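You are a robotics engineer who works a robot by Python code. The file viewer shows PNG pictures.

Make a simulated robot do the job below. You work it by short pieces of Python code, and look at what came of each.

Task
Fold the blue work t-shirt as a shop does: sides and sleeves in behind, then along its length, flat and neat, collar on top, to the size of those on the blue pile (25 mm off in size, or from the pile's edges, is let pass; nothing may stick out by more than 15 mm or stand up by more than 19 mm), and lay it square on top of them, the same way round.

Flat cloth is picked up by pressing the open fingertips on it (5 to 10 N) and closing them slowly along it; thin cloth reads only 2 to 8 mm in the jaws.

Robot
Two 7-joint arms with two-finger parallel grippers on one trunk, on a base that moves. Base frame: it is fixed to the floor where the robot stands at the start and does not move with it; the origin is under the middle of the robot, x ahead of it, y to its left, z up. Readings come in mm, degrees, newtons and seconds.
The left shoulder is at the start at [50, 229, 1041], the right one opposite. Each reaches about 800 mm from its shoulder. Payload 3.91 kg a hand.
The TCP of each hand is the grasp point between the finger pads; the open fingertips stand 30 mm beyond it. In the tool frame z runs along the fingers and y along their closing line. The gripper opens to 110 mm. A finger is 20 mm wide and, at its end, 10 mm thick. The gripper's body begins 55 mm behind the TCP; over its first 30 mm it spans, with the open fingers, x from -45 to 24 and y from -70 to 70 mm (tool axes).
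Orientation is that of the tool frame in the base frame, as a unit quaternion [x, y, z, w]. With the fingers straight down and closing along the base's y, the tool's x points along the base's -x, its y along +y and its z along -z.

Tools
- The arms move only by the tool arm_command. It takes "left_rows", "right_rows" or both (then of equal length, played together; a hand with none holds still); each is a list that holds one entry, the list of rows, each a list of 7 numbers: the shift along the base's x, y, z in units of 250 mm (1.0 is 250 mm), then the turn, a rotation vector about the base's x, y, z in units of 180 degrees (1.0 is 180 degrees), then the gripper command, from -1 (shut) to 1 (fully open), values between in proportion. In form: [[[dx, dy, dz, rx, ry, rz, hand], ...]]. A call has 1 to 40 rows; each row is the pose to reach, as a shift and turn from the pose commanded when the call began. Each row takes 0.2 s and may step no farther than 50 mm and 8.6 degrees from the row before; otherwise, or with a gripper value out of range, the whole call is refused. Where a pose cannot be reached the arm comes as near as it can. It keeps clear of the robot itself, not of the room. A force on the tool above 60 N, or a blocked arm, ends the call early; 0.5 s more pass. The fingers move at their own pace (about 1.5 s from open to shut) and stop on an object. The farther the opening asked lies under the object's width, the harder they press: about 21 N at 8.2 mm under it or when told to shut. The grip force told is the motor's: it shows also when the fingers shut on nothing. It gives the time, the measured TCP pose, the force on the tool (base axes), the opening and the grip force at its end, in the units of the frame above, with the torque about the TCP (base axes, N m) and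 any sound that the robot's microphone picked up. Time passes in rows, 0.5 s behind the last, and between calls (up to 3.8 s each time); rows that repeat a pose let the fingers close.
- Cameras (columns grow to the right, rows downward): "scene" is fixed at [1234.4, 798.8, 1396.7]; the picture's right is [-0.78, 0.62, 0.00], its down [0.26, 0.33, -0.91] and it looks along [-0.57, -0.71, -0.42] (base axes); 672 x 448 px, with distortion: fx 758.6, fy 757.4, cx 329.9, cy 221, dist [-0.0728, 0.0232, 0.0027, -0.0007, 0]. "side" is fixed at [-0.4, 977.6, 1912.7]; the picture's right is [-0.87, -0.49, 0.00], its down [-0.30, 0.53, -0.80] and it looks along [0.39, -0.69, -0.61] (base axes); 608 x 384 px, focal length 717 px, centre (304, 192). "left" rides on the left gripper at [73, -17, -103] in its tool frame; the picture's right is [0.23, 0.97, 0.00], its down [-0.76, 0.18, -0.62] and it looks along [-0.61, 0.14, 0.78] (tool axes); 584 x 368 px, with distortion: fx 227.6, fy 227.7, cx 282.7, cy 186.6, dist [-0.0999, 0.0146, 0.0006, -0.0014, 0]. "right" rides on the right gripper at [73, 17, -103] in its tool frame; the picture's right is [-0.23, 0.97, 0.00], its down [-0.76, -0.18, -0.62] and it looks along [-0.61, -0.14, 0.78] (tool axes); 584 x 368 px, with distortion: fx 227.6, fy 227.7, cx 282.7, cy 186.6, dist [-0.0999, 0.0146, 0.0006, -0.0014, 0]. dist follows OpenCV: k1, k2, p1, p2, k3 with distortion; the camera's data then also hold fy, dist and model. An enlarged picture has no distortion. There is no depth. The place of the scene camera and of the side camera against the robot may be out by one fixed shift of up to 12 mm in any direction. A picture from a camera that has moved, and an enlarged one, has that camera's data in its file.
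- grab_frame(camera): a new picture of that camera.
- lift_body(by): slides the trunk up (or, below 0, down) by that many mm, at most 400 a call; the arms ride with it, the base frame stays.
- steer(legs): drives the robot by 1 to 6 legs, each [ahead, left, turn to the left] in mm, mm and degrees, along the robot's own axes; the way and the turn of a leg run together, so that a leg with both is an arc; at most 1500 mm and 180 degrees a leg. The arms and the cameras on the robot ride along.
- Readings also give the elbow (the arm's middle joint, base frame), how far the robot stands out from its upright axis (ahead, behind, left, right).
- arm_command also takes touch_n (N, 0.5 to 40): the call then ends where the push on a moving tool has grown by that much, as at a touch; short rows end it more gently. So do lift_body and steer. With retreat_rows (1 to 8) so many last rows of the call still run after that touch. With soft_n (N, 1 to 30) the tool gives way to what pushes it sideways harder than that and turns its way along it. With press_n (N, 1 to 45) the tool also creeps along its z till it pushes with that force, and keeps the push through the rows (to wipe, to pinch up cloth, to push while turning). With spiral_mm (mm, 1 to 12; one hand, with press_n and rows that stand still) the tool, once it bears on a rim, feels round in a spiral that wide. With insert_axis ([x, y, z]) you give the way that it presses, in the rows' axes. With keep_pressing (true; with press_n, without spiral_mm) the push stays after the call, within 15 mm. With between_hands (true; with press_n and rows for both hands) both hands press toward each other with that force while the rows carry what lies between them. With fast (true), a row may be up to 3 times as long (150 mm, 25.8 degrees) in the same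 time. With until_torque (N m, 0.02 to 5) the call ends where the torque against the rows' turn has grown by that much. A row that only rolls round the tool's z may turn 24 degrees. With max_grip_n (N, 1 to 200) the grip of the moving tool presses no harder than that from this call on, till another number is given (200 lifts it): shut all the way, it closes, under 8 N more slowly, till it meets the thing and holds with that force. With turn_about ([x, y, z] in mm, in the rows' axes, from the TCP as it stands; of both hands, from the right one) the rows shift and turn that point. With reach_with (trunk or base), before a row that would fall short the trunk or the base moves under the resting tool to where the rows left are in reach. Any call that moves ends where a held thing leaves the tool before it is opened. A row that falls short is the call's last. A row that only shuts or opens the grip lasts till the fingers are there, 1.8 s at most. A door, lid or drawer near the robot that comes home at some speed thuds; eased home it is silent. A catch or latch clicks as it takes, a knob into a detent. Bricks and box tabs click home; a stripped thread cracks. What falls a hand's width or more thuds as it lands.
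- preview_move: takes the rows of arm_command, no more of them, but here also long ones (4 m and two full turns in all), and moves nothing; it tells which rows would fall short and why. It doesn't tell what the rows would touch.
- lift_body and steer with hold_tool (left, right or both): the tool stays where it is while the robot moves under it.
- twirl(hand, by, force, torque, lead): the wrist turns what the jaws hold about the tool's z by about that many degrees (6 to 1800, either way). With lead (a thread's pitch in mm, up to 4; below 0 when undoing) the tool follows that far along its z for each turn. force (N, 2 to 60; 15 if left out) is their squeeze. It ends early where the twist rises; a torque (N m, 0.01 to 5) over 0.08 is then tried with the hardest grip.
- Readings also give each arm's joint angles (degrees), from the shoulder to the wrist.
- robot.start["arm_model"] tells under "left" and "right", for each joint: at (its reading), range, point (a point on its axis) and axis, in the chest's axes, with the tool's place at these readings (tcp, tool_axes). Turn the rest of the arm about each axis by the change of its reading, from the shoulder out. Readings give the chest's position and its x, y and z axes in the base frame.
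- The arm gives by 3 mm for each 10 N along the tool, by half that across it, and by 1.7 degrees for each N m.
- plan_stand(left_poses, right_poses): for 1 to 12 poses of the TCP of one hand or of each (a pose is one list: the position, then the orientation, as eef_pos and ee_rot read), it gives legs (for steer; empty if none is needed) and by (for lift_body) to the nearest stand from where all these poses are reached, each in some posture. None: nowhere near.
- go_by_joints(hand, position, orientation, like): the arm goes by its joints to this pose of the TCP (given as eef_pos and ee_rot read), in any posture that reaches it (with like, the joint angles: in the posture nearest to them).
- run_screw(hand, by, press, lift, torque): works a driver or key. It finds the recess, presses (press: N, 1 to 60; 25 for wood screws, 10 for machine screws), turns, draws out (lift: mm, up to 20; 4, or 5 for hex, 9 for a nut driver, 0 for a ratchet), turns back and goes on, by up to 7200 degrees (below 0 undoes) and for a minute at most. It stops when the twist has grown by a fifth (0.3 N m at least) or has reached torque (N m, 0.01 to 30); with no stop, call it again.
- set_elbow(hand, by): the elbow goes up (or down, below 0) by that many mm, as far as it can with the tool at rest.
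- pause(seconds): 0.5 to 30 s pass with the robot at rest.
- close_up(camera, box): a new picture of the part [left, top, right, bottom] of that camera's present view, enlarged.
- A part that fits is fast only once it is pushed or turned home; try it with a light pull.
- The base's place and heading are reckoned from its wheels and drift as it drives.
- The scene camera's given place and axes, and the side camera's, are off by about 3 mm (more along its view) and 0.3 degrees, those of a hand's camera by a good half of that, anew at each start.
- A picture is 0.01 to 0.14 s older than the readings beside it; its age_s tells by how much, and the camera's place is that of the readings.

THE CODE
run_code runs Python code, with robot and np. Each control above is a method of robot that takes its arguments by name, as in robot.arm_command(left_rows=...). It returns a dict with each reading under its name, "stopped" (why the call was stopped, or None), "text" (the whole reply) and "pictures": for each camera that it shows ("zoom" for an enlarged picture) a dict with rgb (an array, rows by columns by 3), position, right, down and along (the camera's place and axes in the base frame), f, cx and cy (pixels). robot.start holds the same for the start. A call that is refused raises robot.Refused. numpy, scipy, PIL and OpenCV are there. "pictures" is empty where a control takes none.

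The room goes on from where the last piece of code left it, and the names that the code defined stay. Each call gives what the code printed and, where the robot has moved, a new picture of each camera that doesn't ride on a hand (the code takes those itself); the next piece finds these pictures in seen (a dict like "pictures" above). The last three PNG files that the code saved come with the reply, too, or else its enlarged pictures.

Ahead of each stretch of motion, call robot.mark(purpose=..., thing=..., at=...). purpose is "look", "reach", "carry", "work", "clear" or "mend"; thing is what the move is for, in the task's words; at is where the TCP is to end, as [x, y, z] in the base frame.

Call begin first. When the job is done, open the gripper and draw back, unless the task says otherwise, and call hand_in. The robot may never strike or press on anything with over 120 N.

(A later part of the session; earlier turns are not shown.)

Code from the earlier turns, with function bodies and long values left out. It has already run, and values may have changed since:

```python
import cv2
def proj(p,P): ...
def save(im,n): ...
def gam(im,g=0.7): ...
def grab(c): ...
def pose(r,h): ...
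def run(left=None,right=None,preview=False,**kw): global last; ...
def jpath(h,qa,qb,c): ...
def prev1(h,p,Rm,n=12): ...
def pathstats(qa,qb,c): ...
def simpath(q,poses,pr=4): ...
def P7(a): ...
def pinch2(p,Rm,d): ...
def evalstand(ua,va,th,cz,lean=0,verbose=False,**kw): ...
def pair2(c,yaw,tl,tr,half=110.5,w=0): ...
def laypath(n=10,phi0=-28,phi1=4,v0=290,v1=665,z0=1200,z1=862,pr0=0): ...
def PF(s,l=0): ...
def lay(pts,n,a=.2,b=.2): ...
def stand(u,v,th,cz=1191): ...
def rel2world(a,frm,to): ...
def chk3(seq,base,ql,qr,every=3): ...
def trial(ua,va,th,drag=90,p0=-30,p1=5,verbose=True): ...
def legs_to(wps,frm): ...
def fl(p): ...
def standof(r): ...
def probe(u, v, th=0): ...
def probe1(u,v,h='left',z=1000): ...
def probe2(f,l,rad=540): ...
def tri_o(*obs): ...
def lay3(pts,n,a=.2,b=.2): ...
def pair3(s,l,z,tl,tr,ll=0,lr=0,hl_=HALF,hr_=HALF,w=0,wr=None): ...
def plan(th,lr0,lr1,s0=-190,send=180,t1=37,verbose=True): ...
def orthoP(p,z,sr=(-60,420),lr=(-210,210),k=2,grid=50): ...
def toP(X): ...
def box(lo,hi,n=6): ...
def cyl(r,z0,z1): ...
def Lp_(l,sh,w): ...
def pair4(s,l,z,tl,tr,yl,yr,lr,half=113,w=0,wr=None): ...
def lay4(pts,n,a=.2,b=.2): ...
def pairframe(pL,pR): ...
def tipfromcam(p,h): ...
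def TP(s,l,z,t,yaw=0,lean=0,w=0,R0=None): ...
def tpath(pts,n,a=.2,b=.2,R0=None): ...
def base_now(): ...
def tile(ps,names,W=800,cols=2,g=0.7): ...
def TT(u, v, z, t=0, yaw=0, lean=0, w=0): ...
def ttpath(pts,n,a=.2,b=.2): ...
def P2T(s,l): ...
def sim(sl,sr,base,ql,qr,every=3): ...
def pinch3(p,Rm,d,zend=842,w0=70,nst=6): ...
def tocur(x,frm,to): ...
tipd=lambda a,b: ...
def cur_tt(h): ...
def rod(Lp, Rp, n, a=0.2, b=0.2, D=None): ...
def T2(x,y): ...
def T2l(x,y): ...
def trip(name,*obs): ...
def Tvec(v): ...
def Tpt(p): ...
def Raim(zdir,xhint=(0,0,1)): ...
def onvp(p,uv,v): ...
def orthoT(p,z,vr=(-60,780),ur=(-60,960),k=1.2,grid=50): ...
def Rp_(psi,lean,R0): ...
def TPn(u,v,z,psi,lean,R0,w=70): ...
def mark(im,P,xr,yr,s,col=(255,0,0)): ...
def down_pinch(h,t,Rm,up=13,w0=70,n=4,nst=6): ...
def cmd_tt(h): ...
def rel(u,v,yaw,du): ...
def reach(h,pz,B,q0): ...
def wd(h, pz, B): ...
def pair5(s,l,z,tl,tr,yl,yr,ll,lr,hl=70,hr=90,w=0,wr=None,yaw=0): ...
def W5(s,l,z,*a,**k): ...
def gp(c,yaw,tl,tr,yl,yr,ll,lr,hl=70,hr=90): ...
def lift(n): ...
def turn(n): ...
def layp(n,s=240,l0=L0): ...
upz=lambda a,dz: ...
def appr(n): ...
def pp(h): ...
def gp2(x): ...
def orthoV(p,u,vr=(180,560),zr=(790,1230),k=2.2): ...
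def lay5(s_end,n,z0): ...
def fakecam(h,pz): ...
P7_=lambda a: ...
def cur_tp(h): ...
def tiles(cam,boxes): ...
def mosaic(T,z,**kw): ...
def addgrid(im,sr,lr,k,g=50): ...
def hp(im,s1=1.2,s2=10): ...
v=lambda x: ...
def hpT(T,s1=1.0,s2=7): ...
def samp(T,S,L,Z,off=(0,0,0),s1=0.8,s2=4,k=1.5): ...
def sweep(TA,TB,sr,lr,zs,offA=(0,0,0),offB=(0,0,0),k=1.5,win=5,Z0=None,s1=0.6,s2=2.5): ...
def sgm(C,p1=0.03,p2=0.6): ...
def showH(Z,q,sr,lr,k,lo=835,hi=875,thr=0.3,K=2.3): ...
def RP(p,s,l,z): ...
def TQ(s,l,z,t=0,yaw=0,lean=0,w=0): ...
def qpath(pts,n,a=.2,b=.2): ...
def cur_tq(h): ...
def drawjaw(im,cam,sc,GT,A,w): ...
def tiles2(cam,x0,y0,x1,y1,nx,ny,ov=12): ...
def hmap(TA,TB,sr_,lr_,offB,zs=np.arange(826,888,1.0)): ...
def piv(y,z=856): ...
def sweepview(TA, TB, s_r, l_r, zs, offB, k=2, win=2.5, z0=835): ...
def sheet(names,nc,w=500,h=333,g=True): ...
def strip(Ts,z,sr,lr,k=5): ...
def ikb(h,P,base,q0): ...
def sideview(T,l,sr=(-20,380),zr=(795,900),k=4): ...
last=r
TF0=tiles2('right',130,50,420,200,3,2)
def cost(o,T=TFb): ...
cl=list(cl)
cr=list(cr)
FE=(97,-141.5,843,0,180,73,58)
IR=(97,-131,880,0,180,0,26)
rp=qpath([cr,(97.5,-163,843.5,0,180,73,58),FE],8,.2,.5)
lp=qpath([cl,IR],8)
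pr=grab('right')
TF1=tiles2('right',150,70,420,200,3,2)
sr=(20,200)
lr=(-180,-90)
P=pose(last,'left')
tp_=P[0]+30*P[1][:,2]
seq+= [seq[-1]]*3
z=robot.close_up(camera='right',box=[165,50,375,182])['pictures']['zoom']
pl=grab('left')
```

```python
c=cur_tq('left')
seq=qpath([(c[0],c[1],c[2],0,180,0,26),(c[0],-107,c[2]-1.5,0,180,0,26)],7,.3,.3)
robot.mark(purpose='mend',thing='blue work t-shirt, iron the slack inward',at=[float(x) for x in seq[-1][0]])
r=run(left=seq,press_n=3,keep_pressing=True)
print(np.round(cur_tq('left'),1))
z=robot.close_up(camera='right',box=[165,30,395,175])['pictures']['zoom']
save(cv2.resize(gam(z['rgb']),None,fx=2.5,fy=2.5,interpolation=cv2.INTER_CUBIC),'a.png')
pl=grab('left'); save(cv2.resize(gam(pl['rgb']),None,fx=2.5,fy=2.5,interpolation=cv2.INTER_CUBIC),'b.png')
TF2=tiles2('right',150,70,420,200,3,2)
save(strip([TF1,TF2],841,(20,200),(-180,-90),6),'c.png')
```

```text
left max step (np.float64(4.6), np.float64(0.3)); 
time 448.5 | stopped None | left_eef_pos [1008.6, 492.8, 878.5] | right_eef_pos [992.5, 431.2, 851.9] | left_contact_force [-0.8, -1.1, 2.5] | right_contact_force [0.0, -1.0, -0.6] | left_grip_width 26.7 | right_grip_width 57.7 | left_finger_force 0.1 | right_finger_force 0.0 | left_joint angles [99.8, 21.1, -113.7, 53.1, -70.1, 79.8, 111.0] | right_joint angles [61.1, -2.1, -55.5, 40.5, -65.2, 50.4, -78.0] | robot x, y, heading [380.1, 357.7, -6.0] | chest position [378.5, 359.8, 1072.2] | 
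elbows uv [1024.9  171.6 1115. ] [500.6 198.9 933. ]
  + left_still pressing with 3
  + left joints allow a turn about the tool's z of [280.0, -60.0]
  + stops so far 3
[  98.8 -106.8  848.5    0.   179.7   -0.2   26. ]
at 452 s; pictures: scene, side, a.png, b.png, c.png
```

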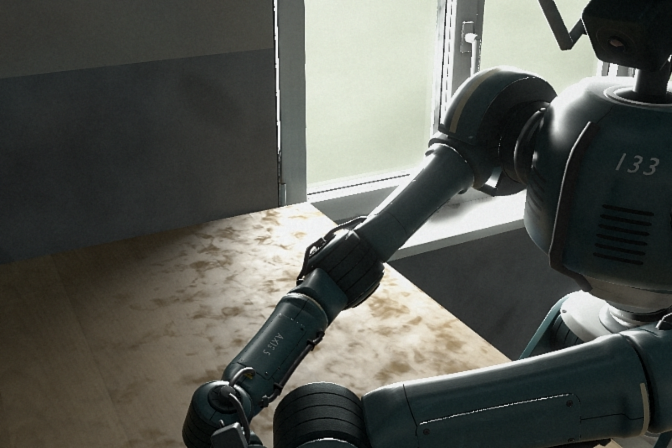

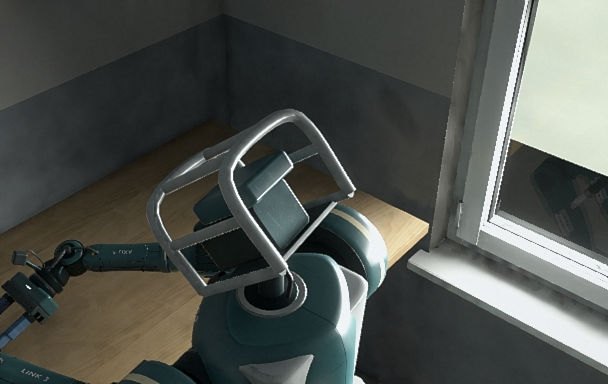

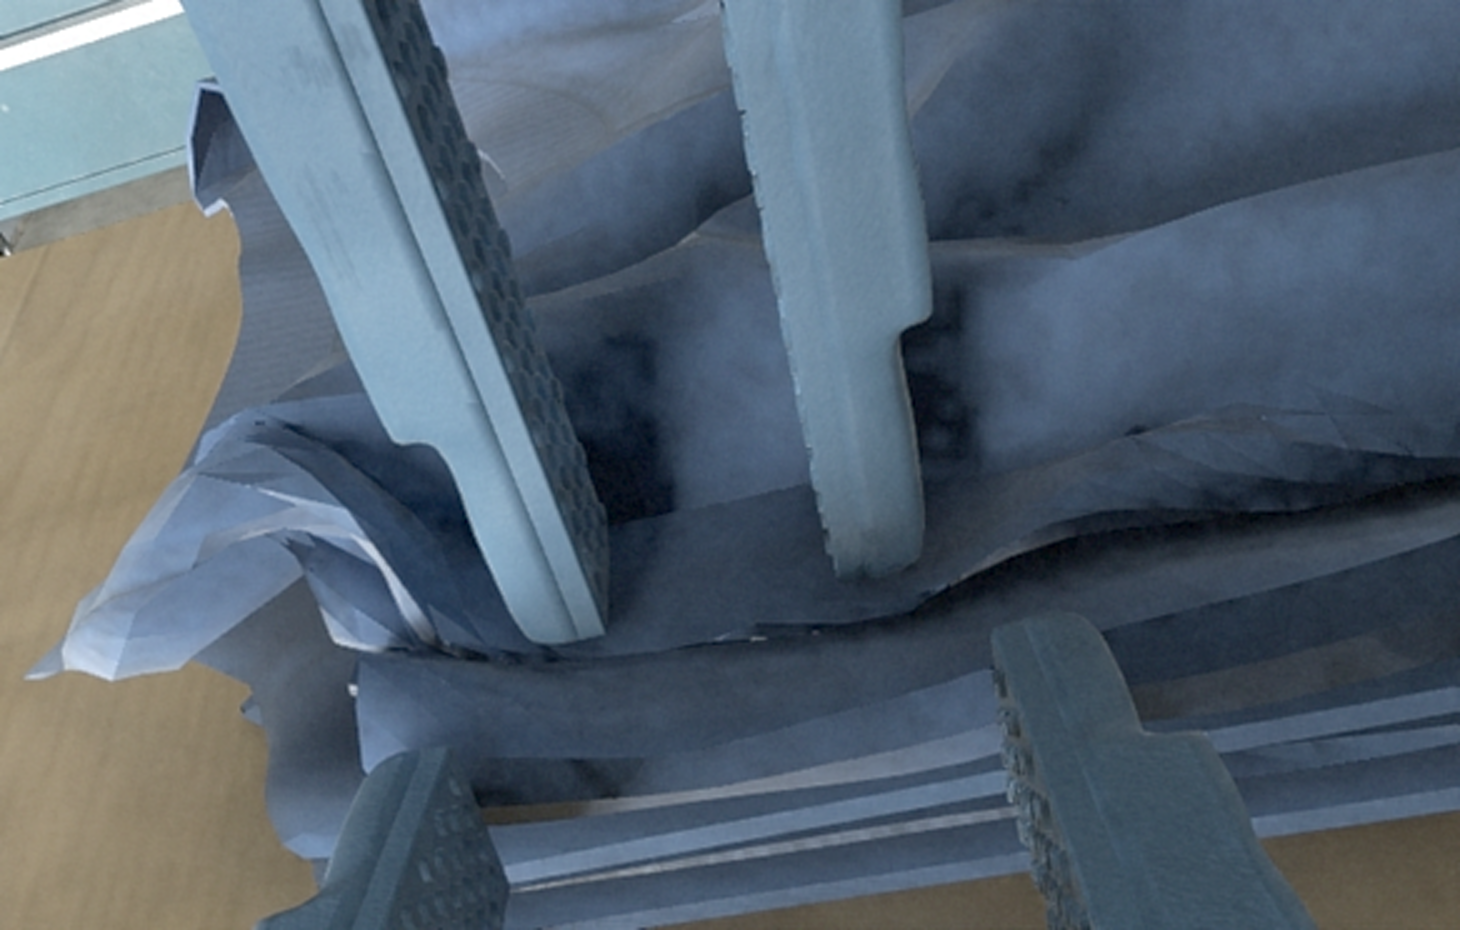

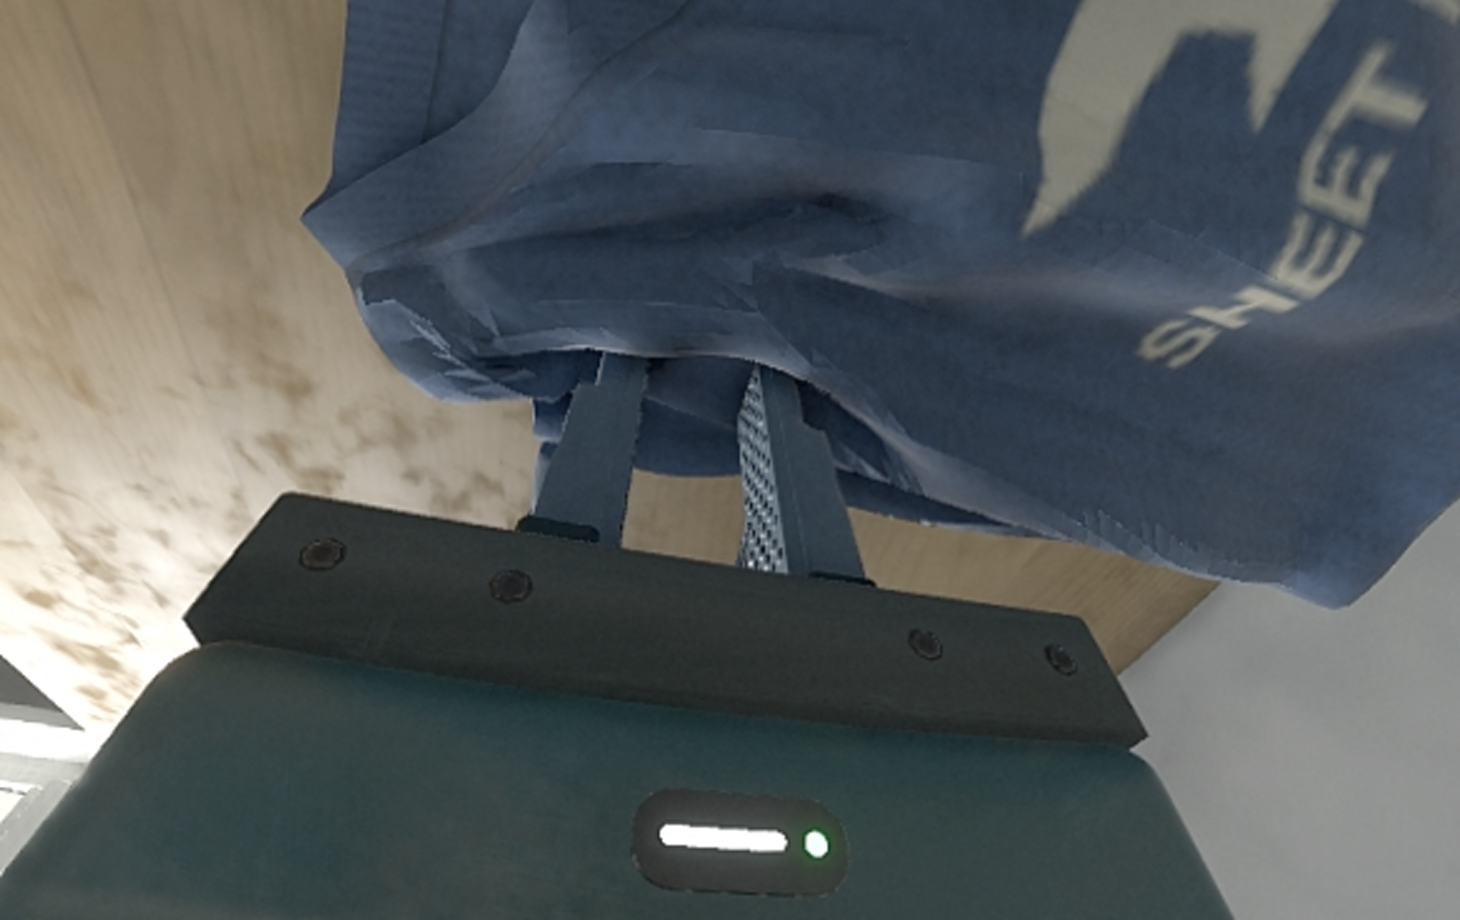

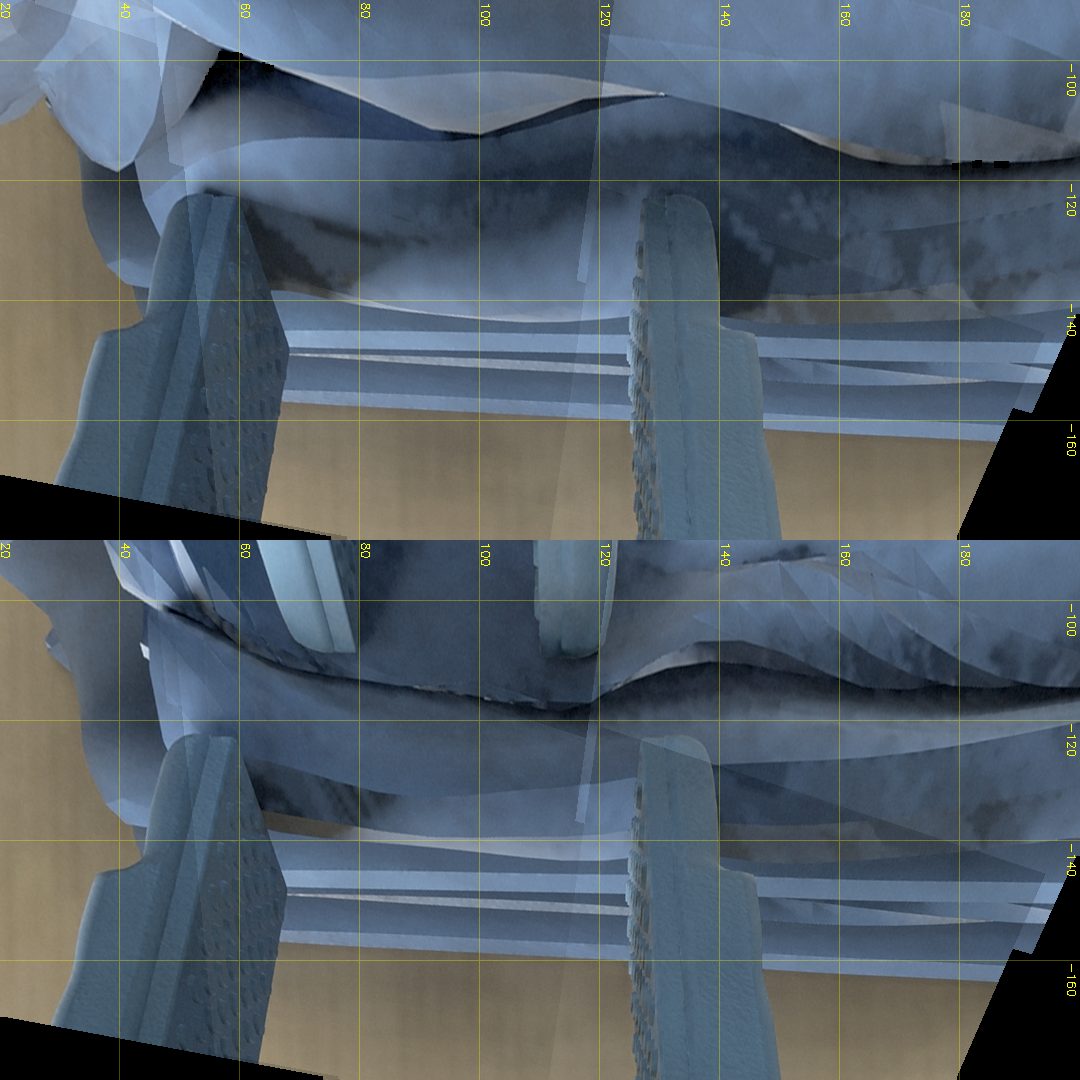

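```python
c=cur_tq('left')
lp=qpath([(c[0],c[1],c[2]+0.5,0,180,0,26),(c[0],-129.5,850.5,0,180,0,26)],7,.3,.3)
lp+=qpath([(c[0],-129.5,850.5,0,180,0,26),(c[0],-130,880,0,180,0,26),(c[0]+2,-128,925,0,180,0,26)],6,.4,.3)
rp=[TQ(*FE)]*4+qpath([FE,(97.5,-163,843.5,0,180,73,58),(100,-190,852,0,180,73,62)],9,.4,.3)
robot.mark(purpose='mend',thing='blue work t-shirt, lay the top edge back over the hem',at=[float(x) for x in lp[6][0]])
r=run(left=lp,right=rp)
pr=grab('right'); pl=grab('left')
print(np.round(toP(pl['position'])),np.round(toP(pr['position']),1))
save(cv2.resize(gam(pr['rgb']),None,fx=2.5,fy=2.5,interpolation=cv2.INTER_CUBIC),'a.png')
save(cv2.resize(gam(pl['rgb']),None,fx=2.5,fy=2.5,interpolation=cv2.INTER_CUBIC),'b.png')
TF3=tiles2('right',130,50,420,200,3,2)
save(strip([TF0,TF3],843,(0,220),(-180,-70),5.5),'c.png')
```

```text
left max step (np.float64(18.9), np.float64(0.4)); right max step (np.float64(8.4), 0); 
time 455.0 | stopped None | left_eef_pos [1006.4, 471.9, 953.5] | right_eef_pos [984.8, 383.1, 860.3] | left_contact_force [-0.3, 0.6, -0.3] | right_contact_force [0.4, -0.9, -0.7] | left_grip_width 26.7 | right_grip_width 60.7 | left_finger_force 0.1 | right_finger_force 0.0 | left_joint angles [105.9, 17.9, -111.1, 50.1, -68.0, 87.8, 112.1] | right_joint angles [59.3, 6.8, -55.4, 51.0, -65.1, 51.8, -74.1] | robot x, y, heading [380.1, 357.7, -6.0] | chest position [378.7, 359.9, 1072.2] | 
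elbows uv [1008.5  170.2 1148. ] [452.9 199.1 923.7]
  + left joints allow a turn about the tool's z of [280.0, -60.0]
  + right joints allow a turn about the tool's z of [290.0, -100.0]
  + stops so far 3
[  84.  -55. 1056.] [ 117.7 -295.4  959.8]
at 455 s; pictures: scene, side, a.png, b.png, c.png
```

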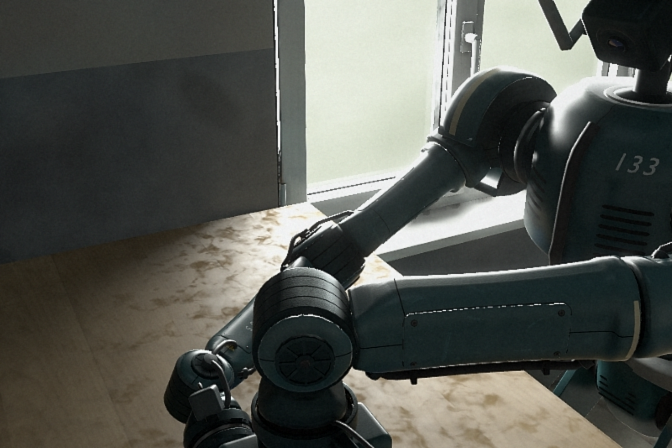

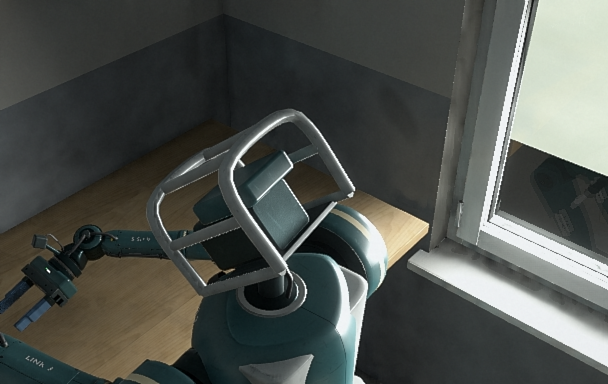

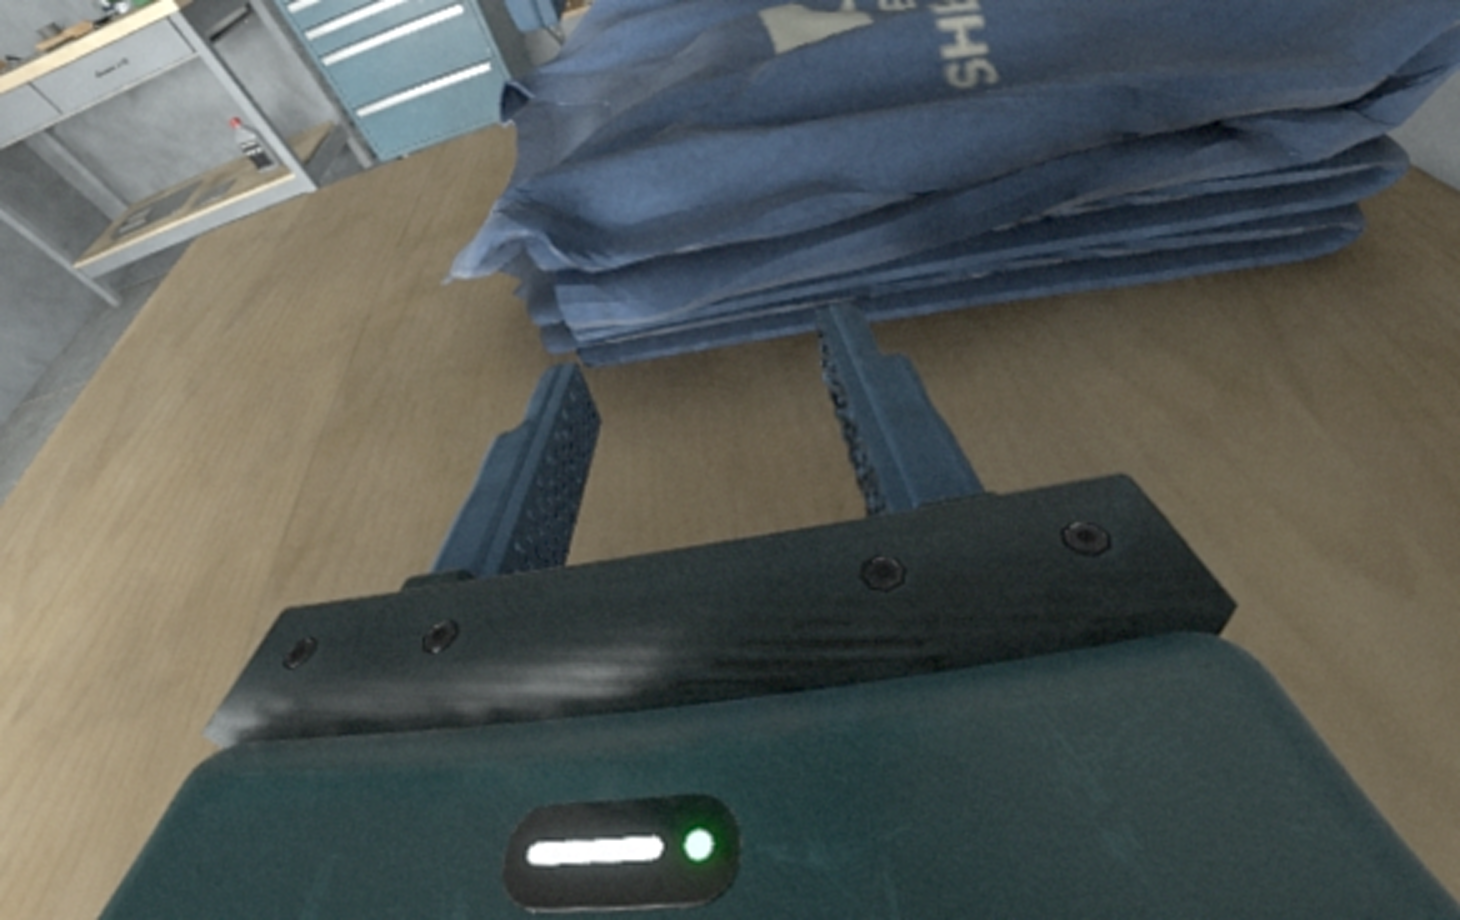

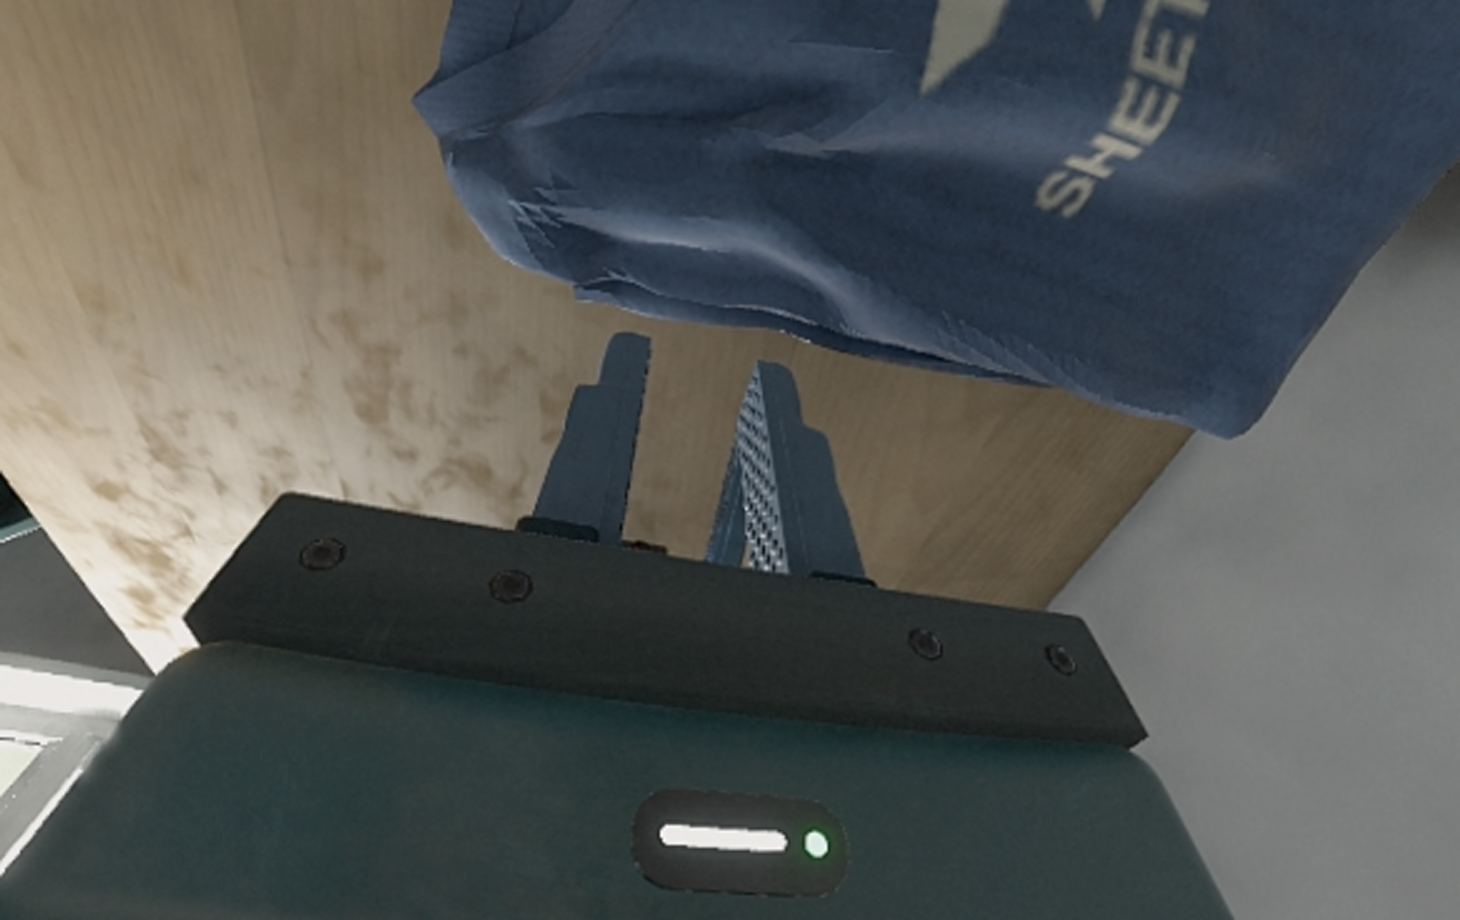

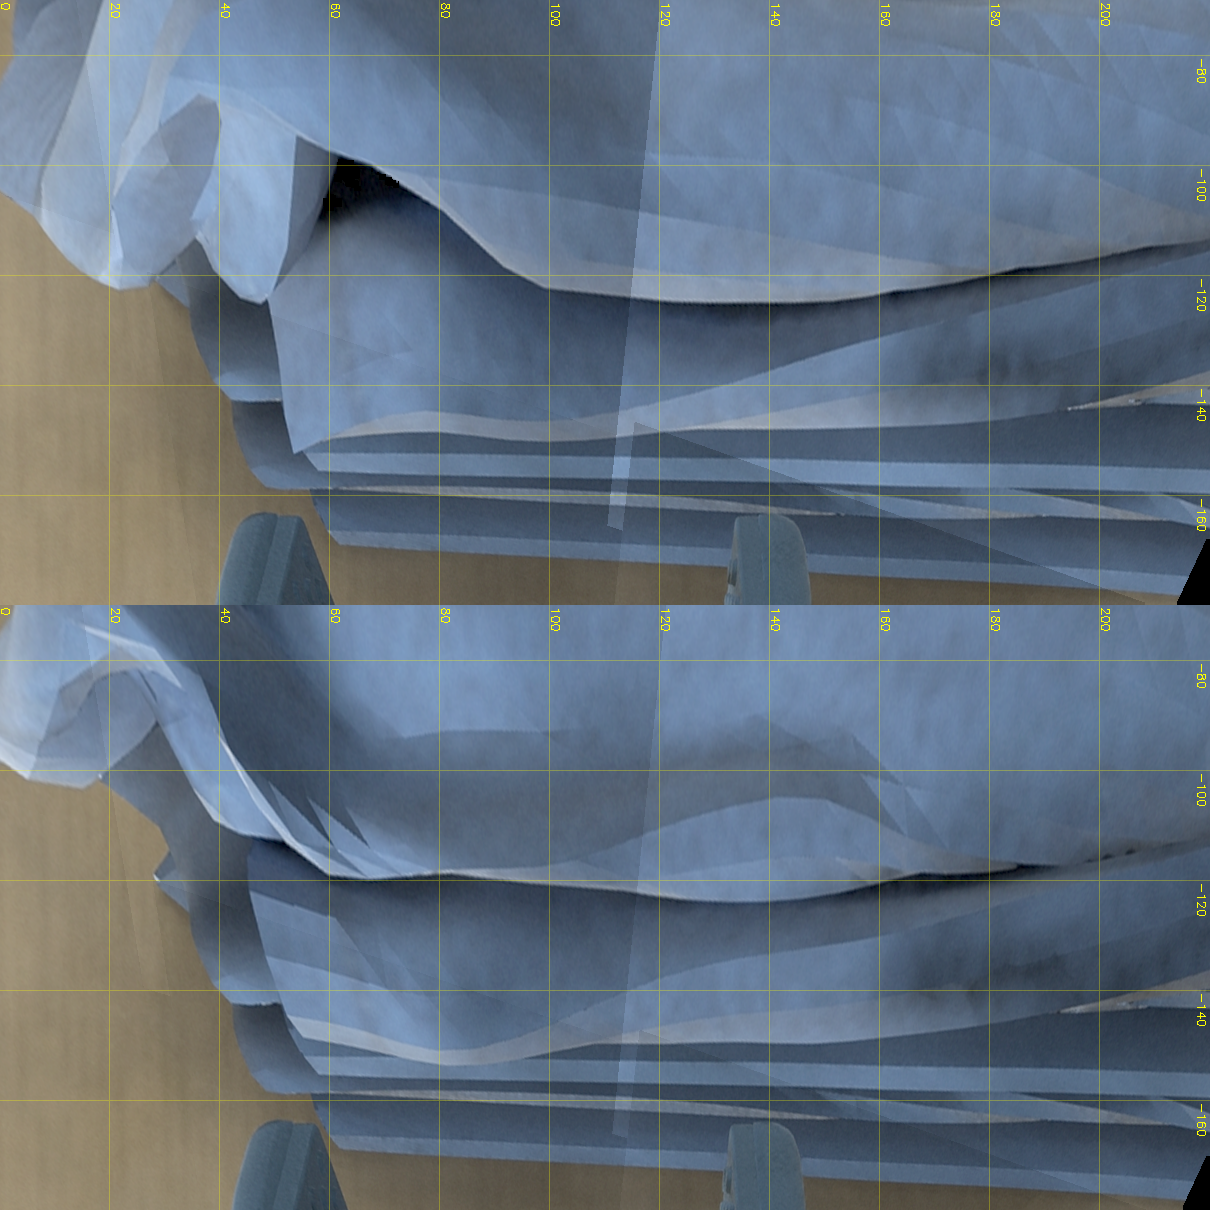

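```python
TG3=tiles2('left',150,20,500,185,4,2)
save(strip([TG3,TF3],843,(-10,230),(-170,-60),6),'a.png')
print(toP(TG3[0]['position']))
```

```text
[  84.4  -55.1 1056.5]
at 455 s; pictures: a.png
```

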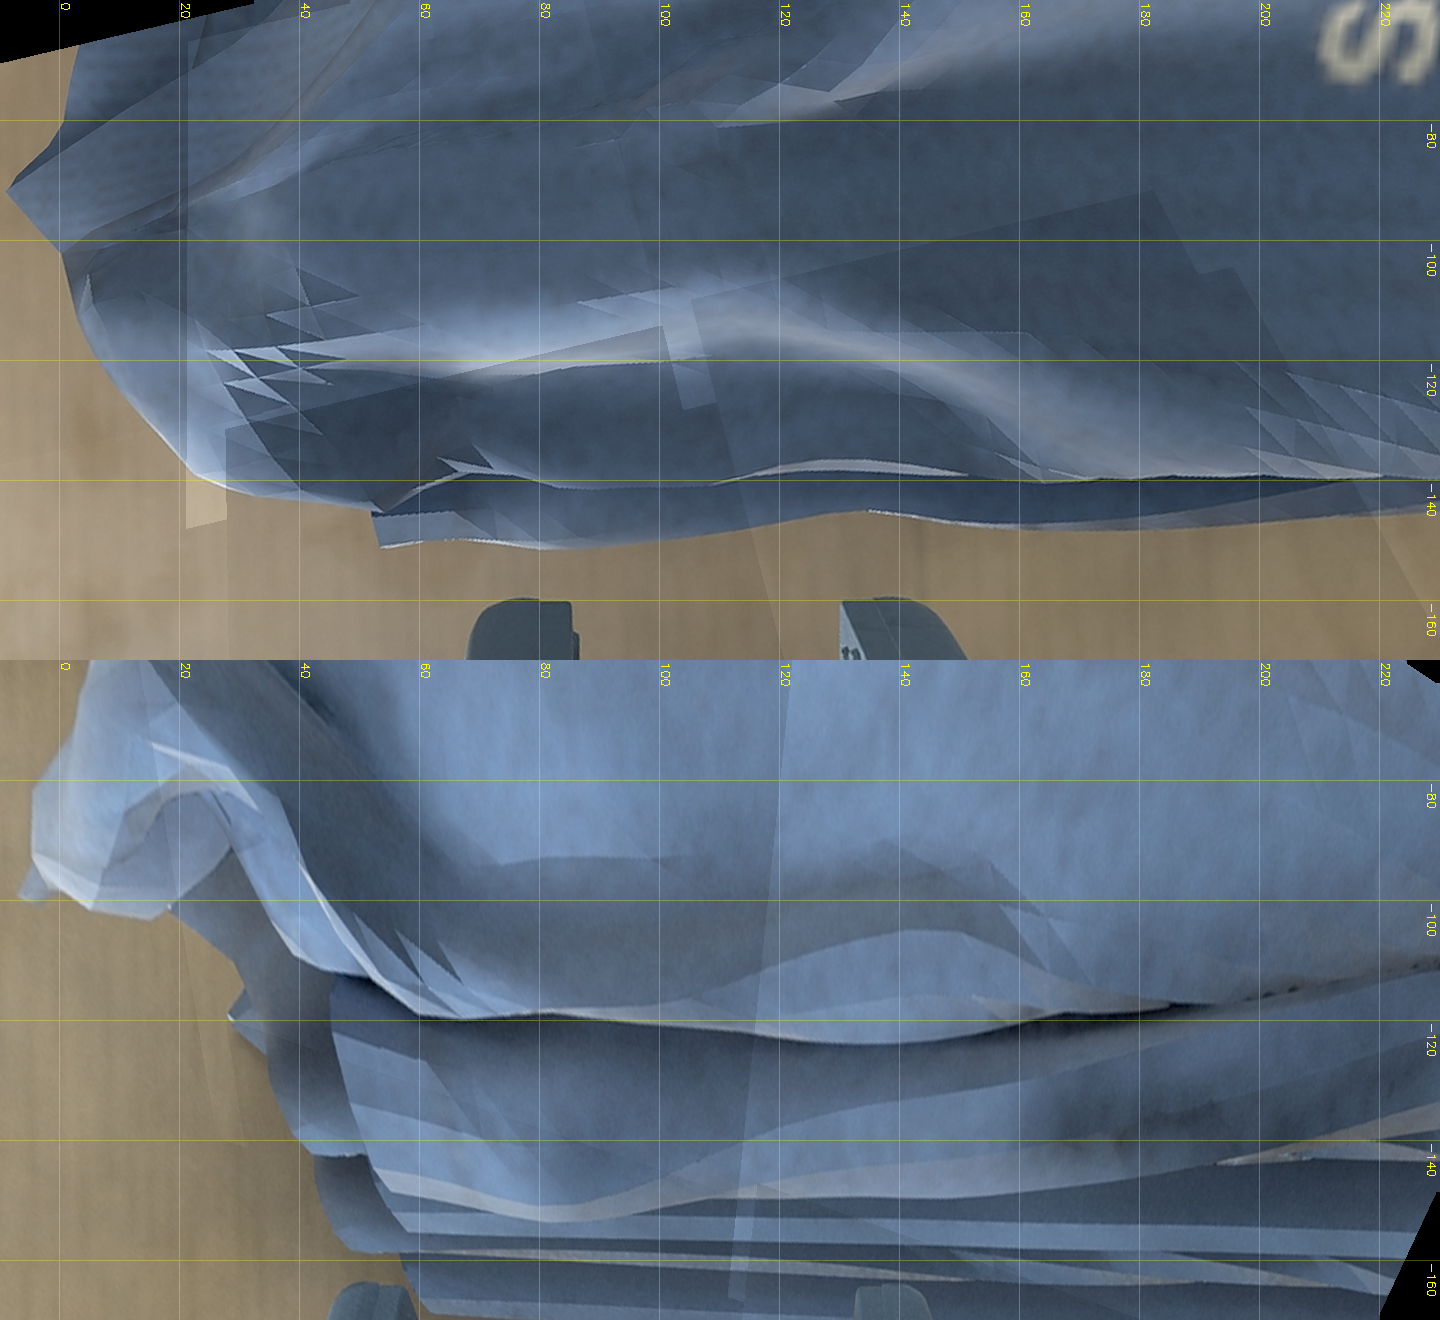

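```python
c=list(cur_tq('left')); c[4]%=360
S0_=(94,-124,853,0,180,0,40)
seq=qpath([c,(96,-128,885,0,180,0,40),S0_],6,.2,.4)
robot.mark(purpose='mend',thing='blue work t-shirt, draw the side of the hem in',at=[float(x) for x in TQ(94,-100,848,0,180,0,40)[0]])
seq+=[seq[-1]]*1+qpath([S0_,(94,-100,852,0,180,0,40)],7,.3,.3)
r=run(left=seq[:6])
r=run(left=seq[6:],press_n=3.5,keep_pressing=True)
print(np.round(cur_tq('left'),1))
TF4=tiles2('right',130,40,420,200,3,2)
save(strip([TF3,TF4],843,(0,220),(-180,-70),5.5),'c.png')
pl=grab('left'); save(cv2.resize(gam(pl['rgb']),None,fx=2.5,fy=2.5,interpolation=cv2.INTER_CUBIC),'b.png')
TG4=tiles2('left',190,100,420,215,2,2)
save(strip([TG3,TG4],843,(-10,230),(-170,-100),5.5),'a.png')
```

```text
left max step (np.float64(17.1), 0); 
time 456.5 | stopped None | left_eef_pos [1000.1, 477.8, 881.6] | right_eef_pos [984.8, 383.3, 860.4] | left_contact_force [-0.6, 0.2, 0.5] | right_contact_force [0.3, -0.9, -0.7] | left_grip_width 39.6 | right_grip_width 60.7 | left_finger_force 0.0 | right_finger_force 0.1 | left_joint angles [100.2, 20.6, -112.8, 55.7, -70.9, 80.1, 114.5] | right_joint angles [59.3, 6.8, -55.4, 50.9, -65.1, 51.8, -74.1] | robot x, y, heading [380.1, 357.7, -6.0] | chest position [378.7, 360.0, 1072.2] | 
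elbows uv [1023.1  171.6 1117.1] [452.9 199.1 923.7]
  + left joints allow a turn about the tool's z of [280.0, -60.0]
  + stops so far 3
left max step (np.float64(4.9), 0); 
time 458.4 | stopped None | left_eef_pos [1005.0, 499.4, 877.6] | right_eef_pos [984.6, 383.1, 860.5] | left_contact_force [-0.7, -2.3, 3.6] | right_contact_force [0.2, -0.8, -0.7] | left_grip_width 39.6 | right_grip_width 60.7 | left_finger_force 0.1 | right_finger_force 0.0 | left_joint angles [99.7, 22.7, -112.9, 55.0, -71.2, 79.9, 111.9] | right_joint angles [59.3, 6.8, -55.4, 50.9, -65.1, 51.8, -74.2] | robot x, y, heading [380.1, 357.7, -6.0] | chest position [378.4, 359.7, 1072.2] | 
elbows uv [1033.4  167.7 1114.1] [452.9 199.1 923.7]
  + left_still pressing with 3.5
  + left joints allow a turn about the tool's z of [280.0, -60.0]
  + stops so far 3
[  93.7 -101.2  847.6   -0.1 -179.9   -0.2   40. ]
at 458 s; pictures: scene, side, c.png, b.png, a.png
```

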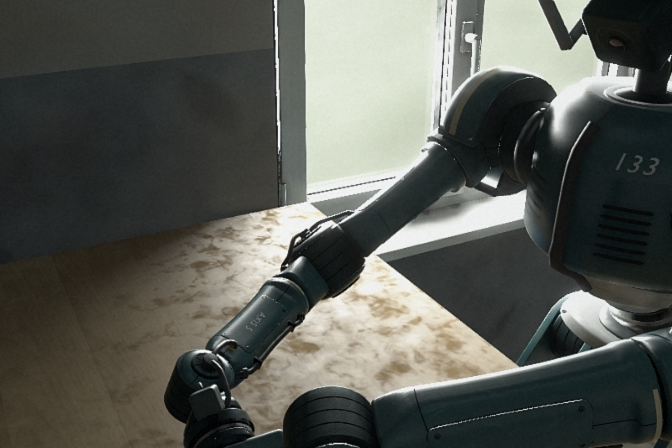

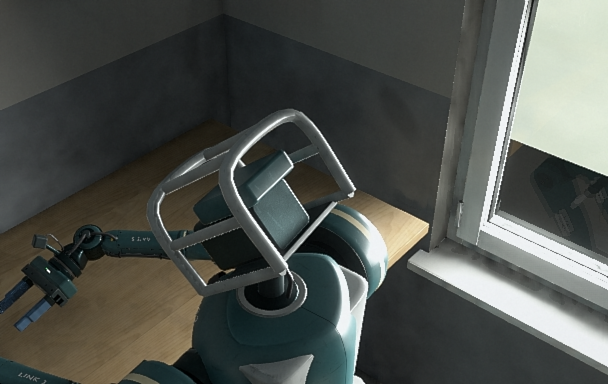

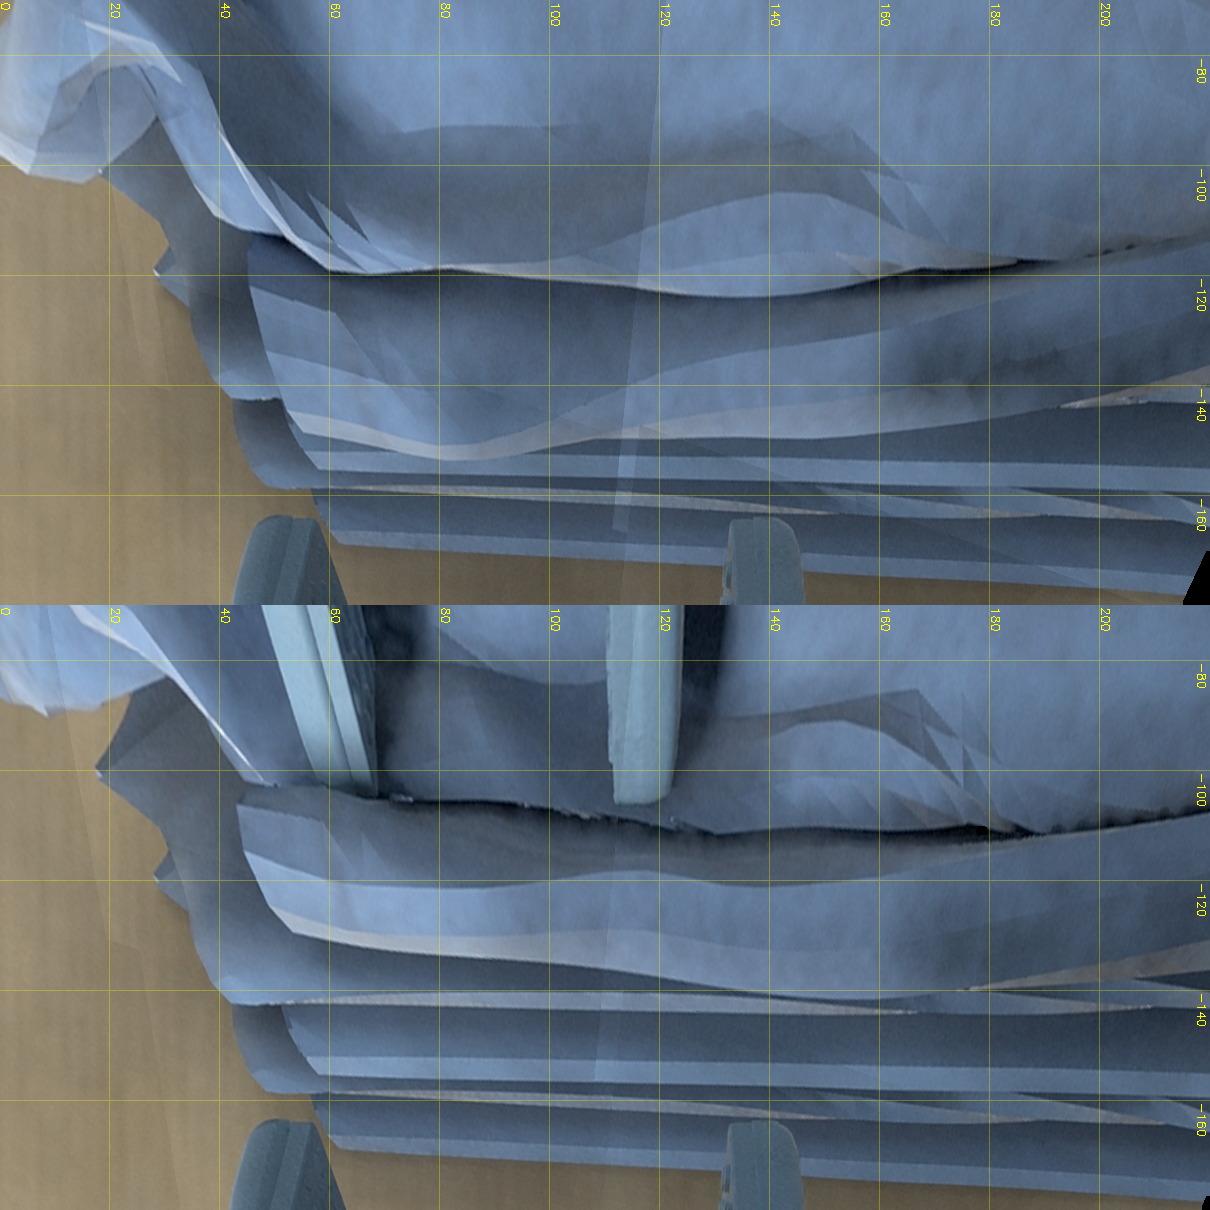

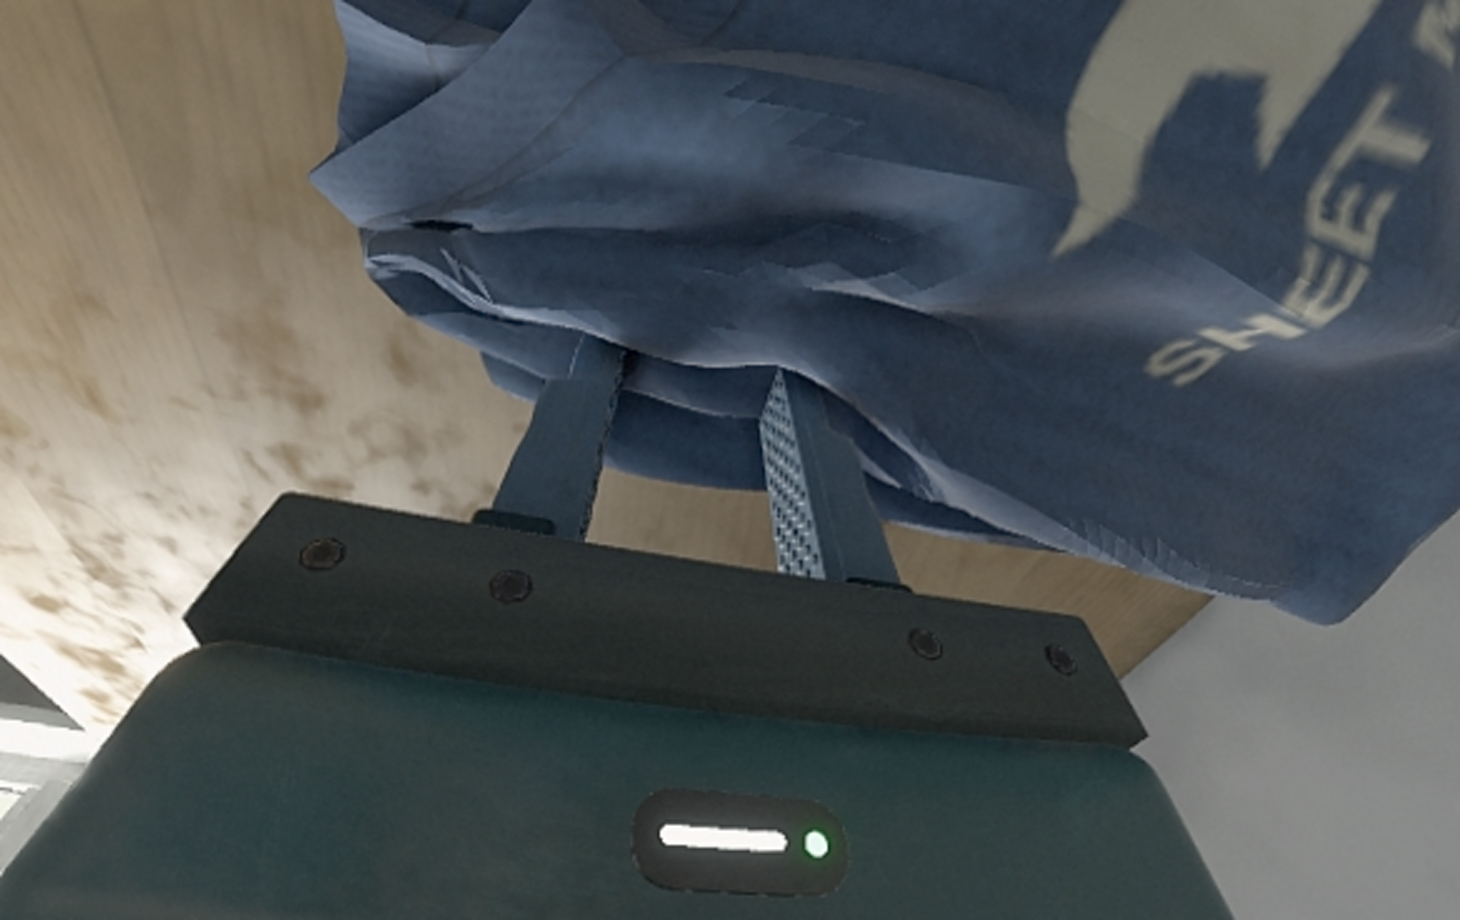

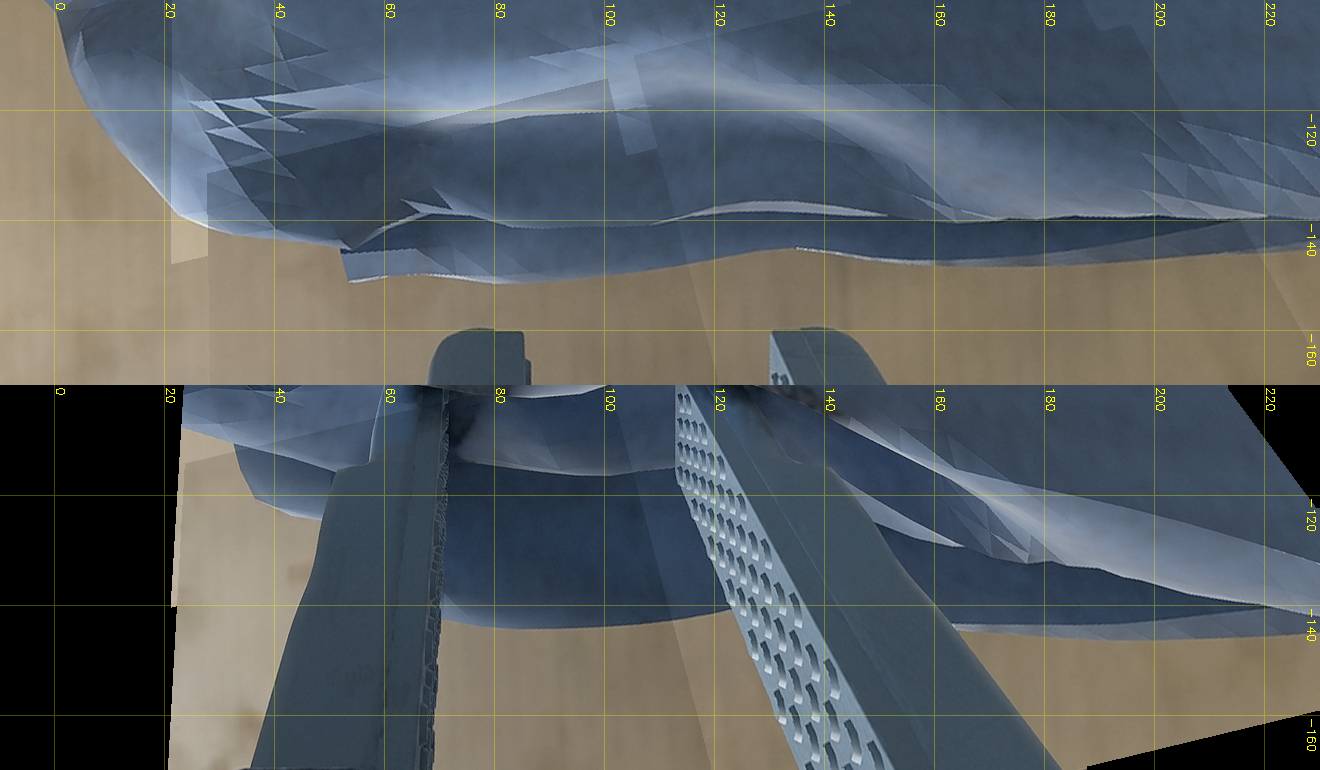

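```python
c=list(cur_tq('left')); c[4]%=360
seq=[TQ(c[0],c[1],z_,0,180,0,40) for z_ in (851,855)]+qpath([(c[0],c[1],856,0,180,0,40),(c[0],-115,858,0,180,0,40)],5,.3,.3)
robot.mark(purpose='mend',thing='blue work t-shirt, lay the top edge back over the hem',at=[float(x) for x in TQ(c[0],-128,860,0,180,0,40)[0]])
r=run(left=seq)
print(np.round(toP(pose(r,'left')[0])-[0,0,30],1))
TF5=tiles2('right',130,40,420,200,3,2)
save(strip([TF4,TF5],843,(0,220),(-180,-70),5.5),'c.png')
pl=grab('left'); save(cv2.resize(gam(pl['rgb']),None,fx=2.5,fy=2.5,interpolation=cv2.INTER_CUBIC),'b.png')
TG5=tiles2('left',190,100,420,215,2,2)
save(strip([TG4,TG5],843,(-10,230),(-170,-100),5.5),'a.png')
```

```text
left max step (np.float64(4.0), np.float64(0.2)); 
time 460.1 | stopped None | left_eef_pos [1002.8, 487.1, 886.2] | right_eef_pos [984.8, 383.3, 860.3] | left_contact_force [-0.1, 0.7, -0.5] | right_contact_force [0.3, -0.9, -0.6] | left_grip_width 39.6 | right_grip_width 60.7 | left_finger_force 0.0 | right_finger_force 0.2 | left_joint angles [100.6, 21.6, -112.7, 55.7, -71.4, 80.6, 113.7] | right_joint angles [59.3, 6.8, -55.4, 50.9, -65.1, 51.8, -74.1] | robot x, y, heading [380.1, 357.7, -6.0] | chest position [378.7, 360.0, 1072.2] | 
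elbows uv [1027.5  168.7 1118.9] [452.9 199.1 923.7]
  + left joints allow a turn about the tool's z of [280.0, -60.0]
  + stops so far 3
[  94.4 -113.6  856.2]
at 460 s; pictures: scene, side, c.png, b.png, a.png
```

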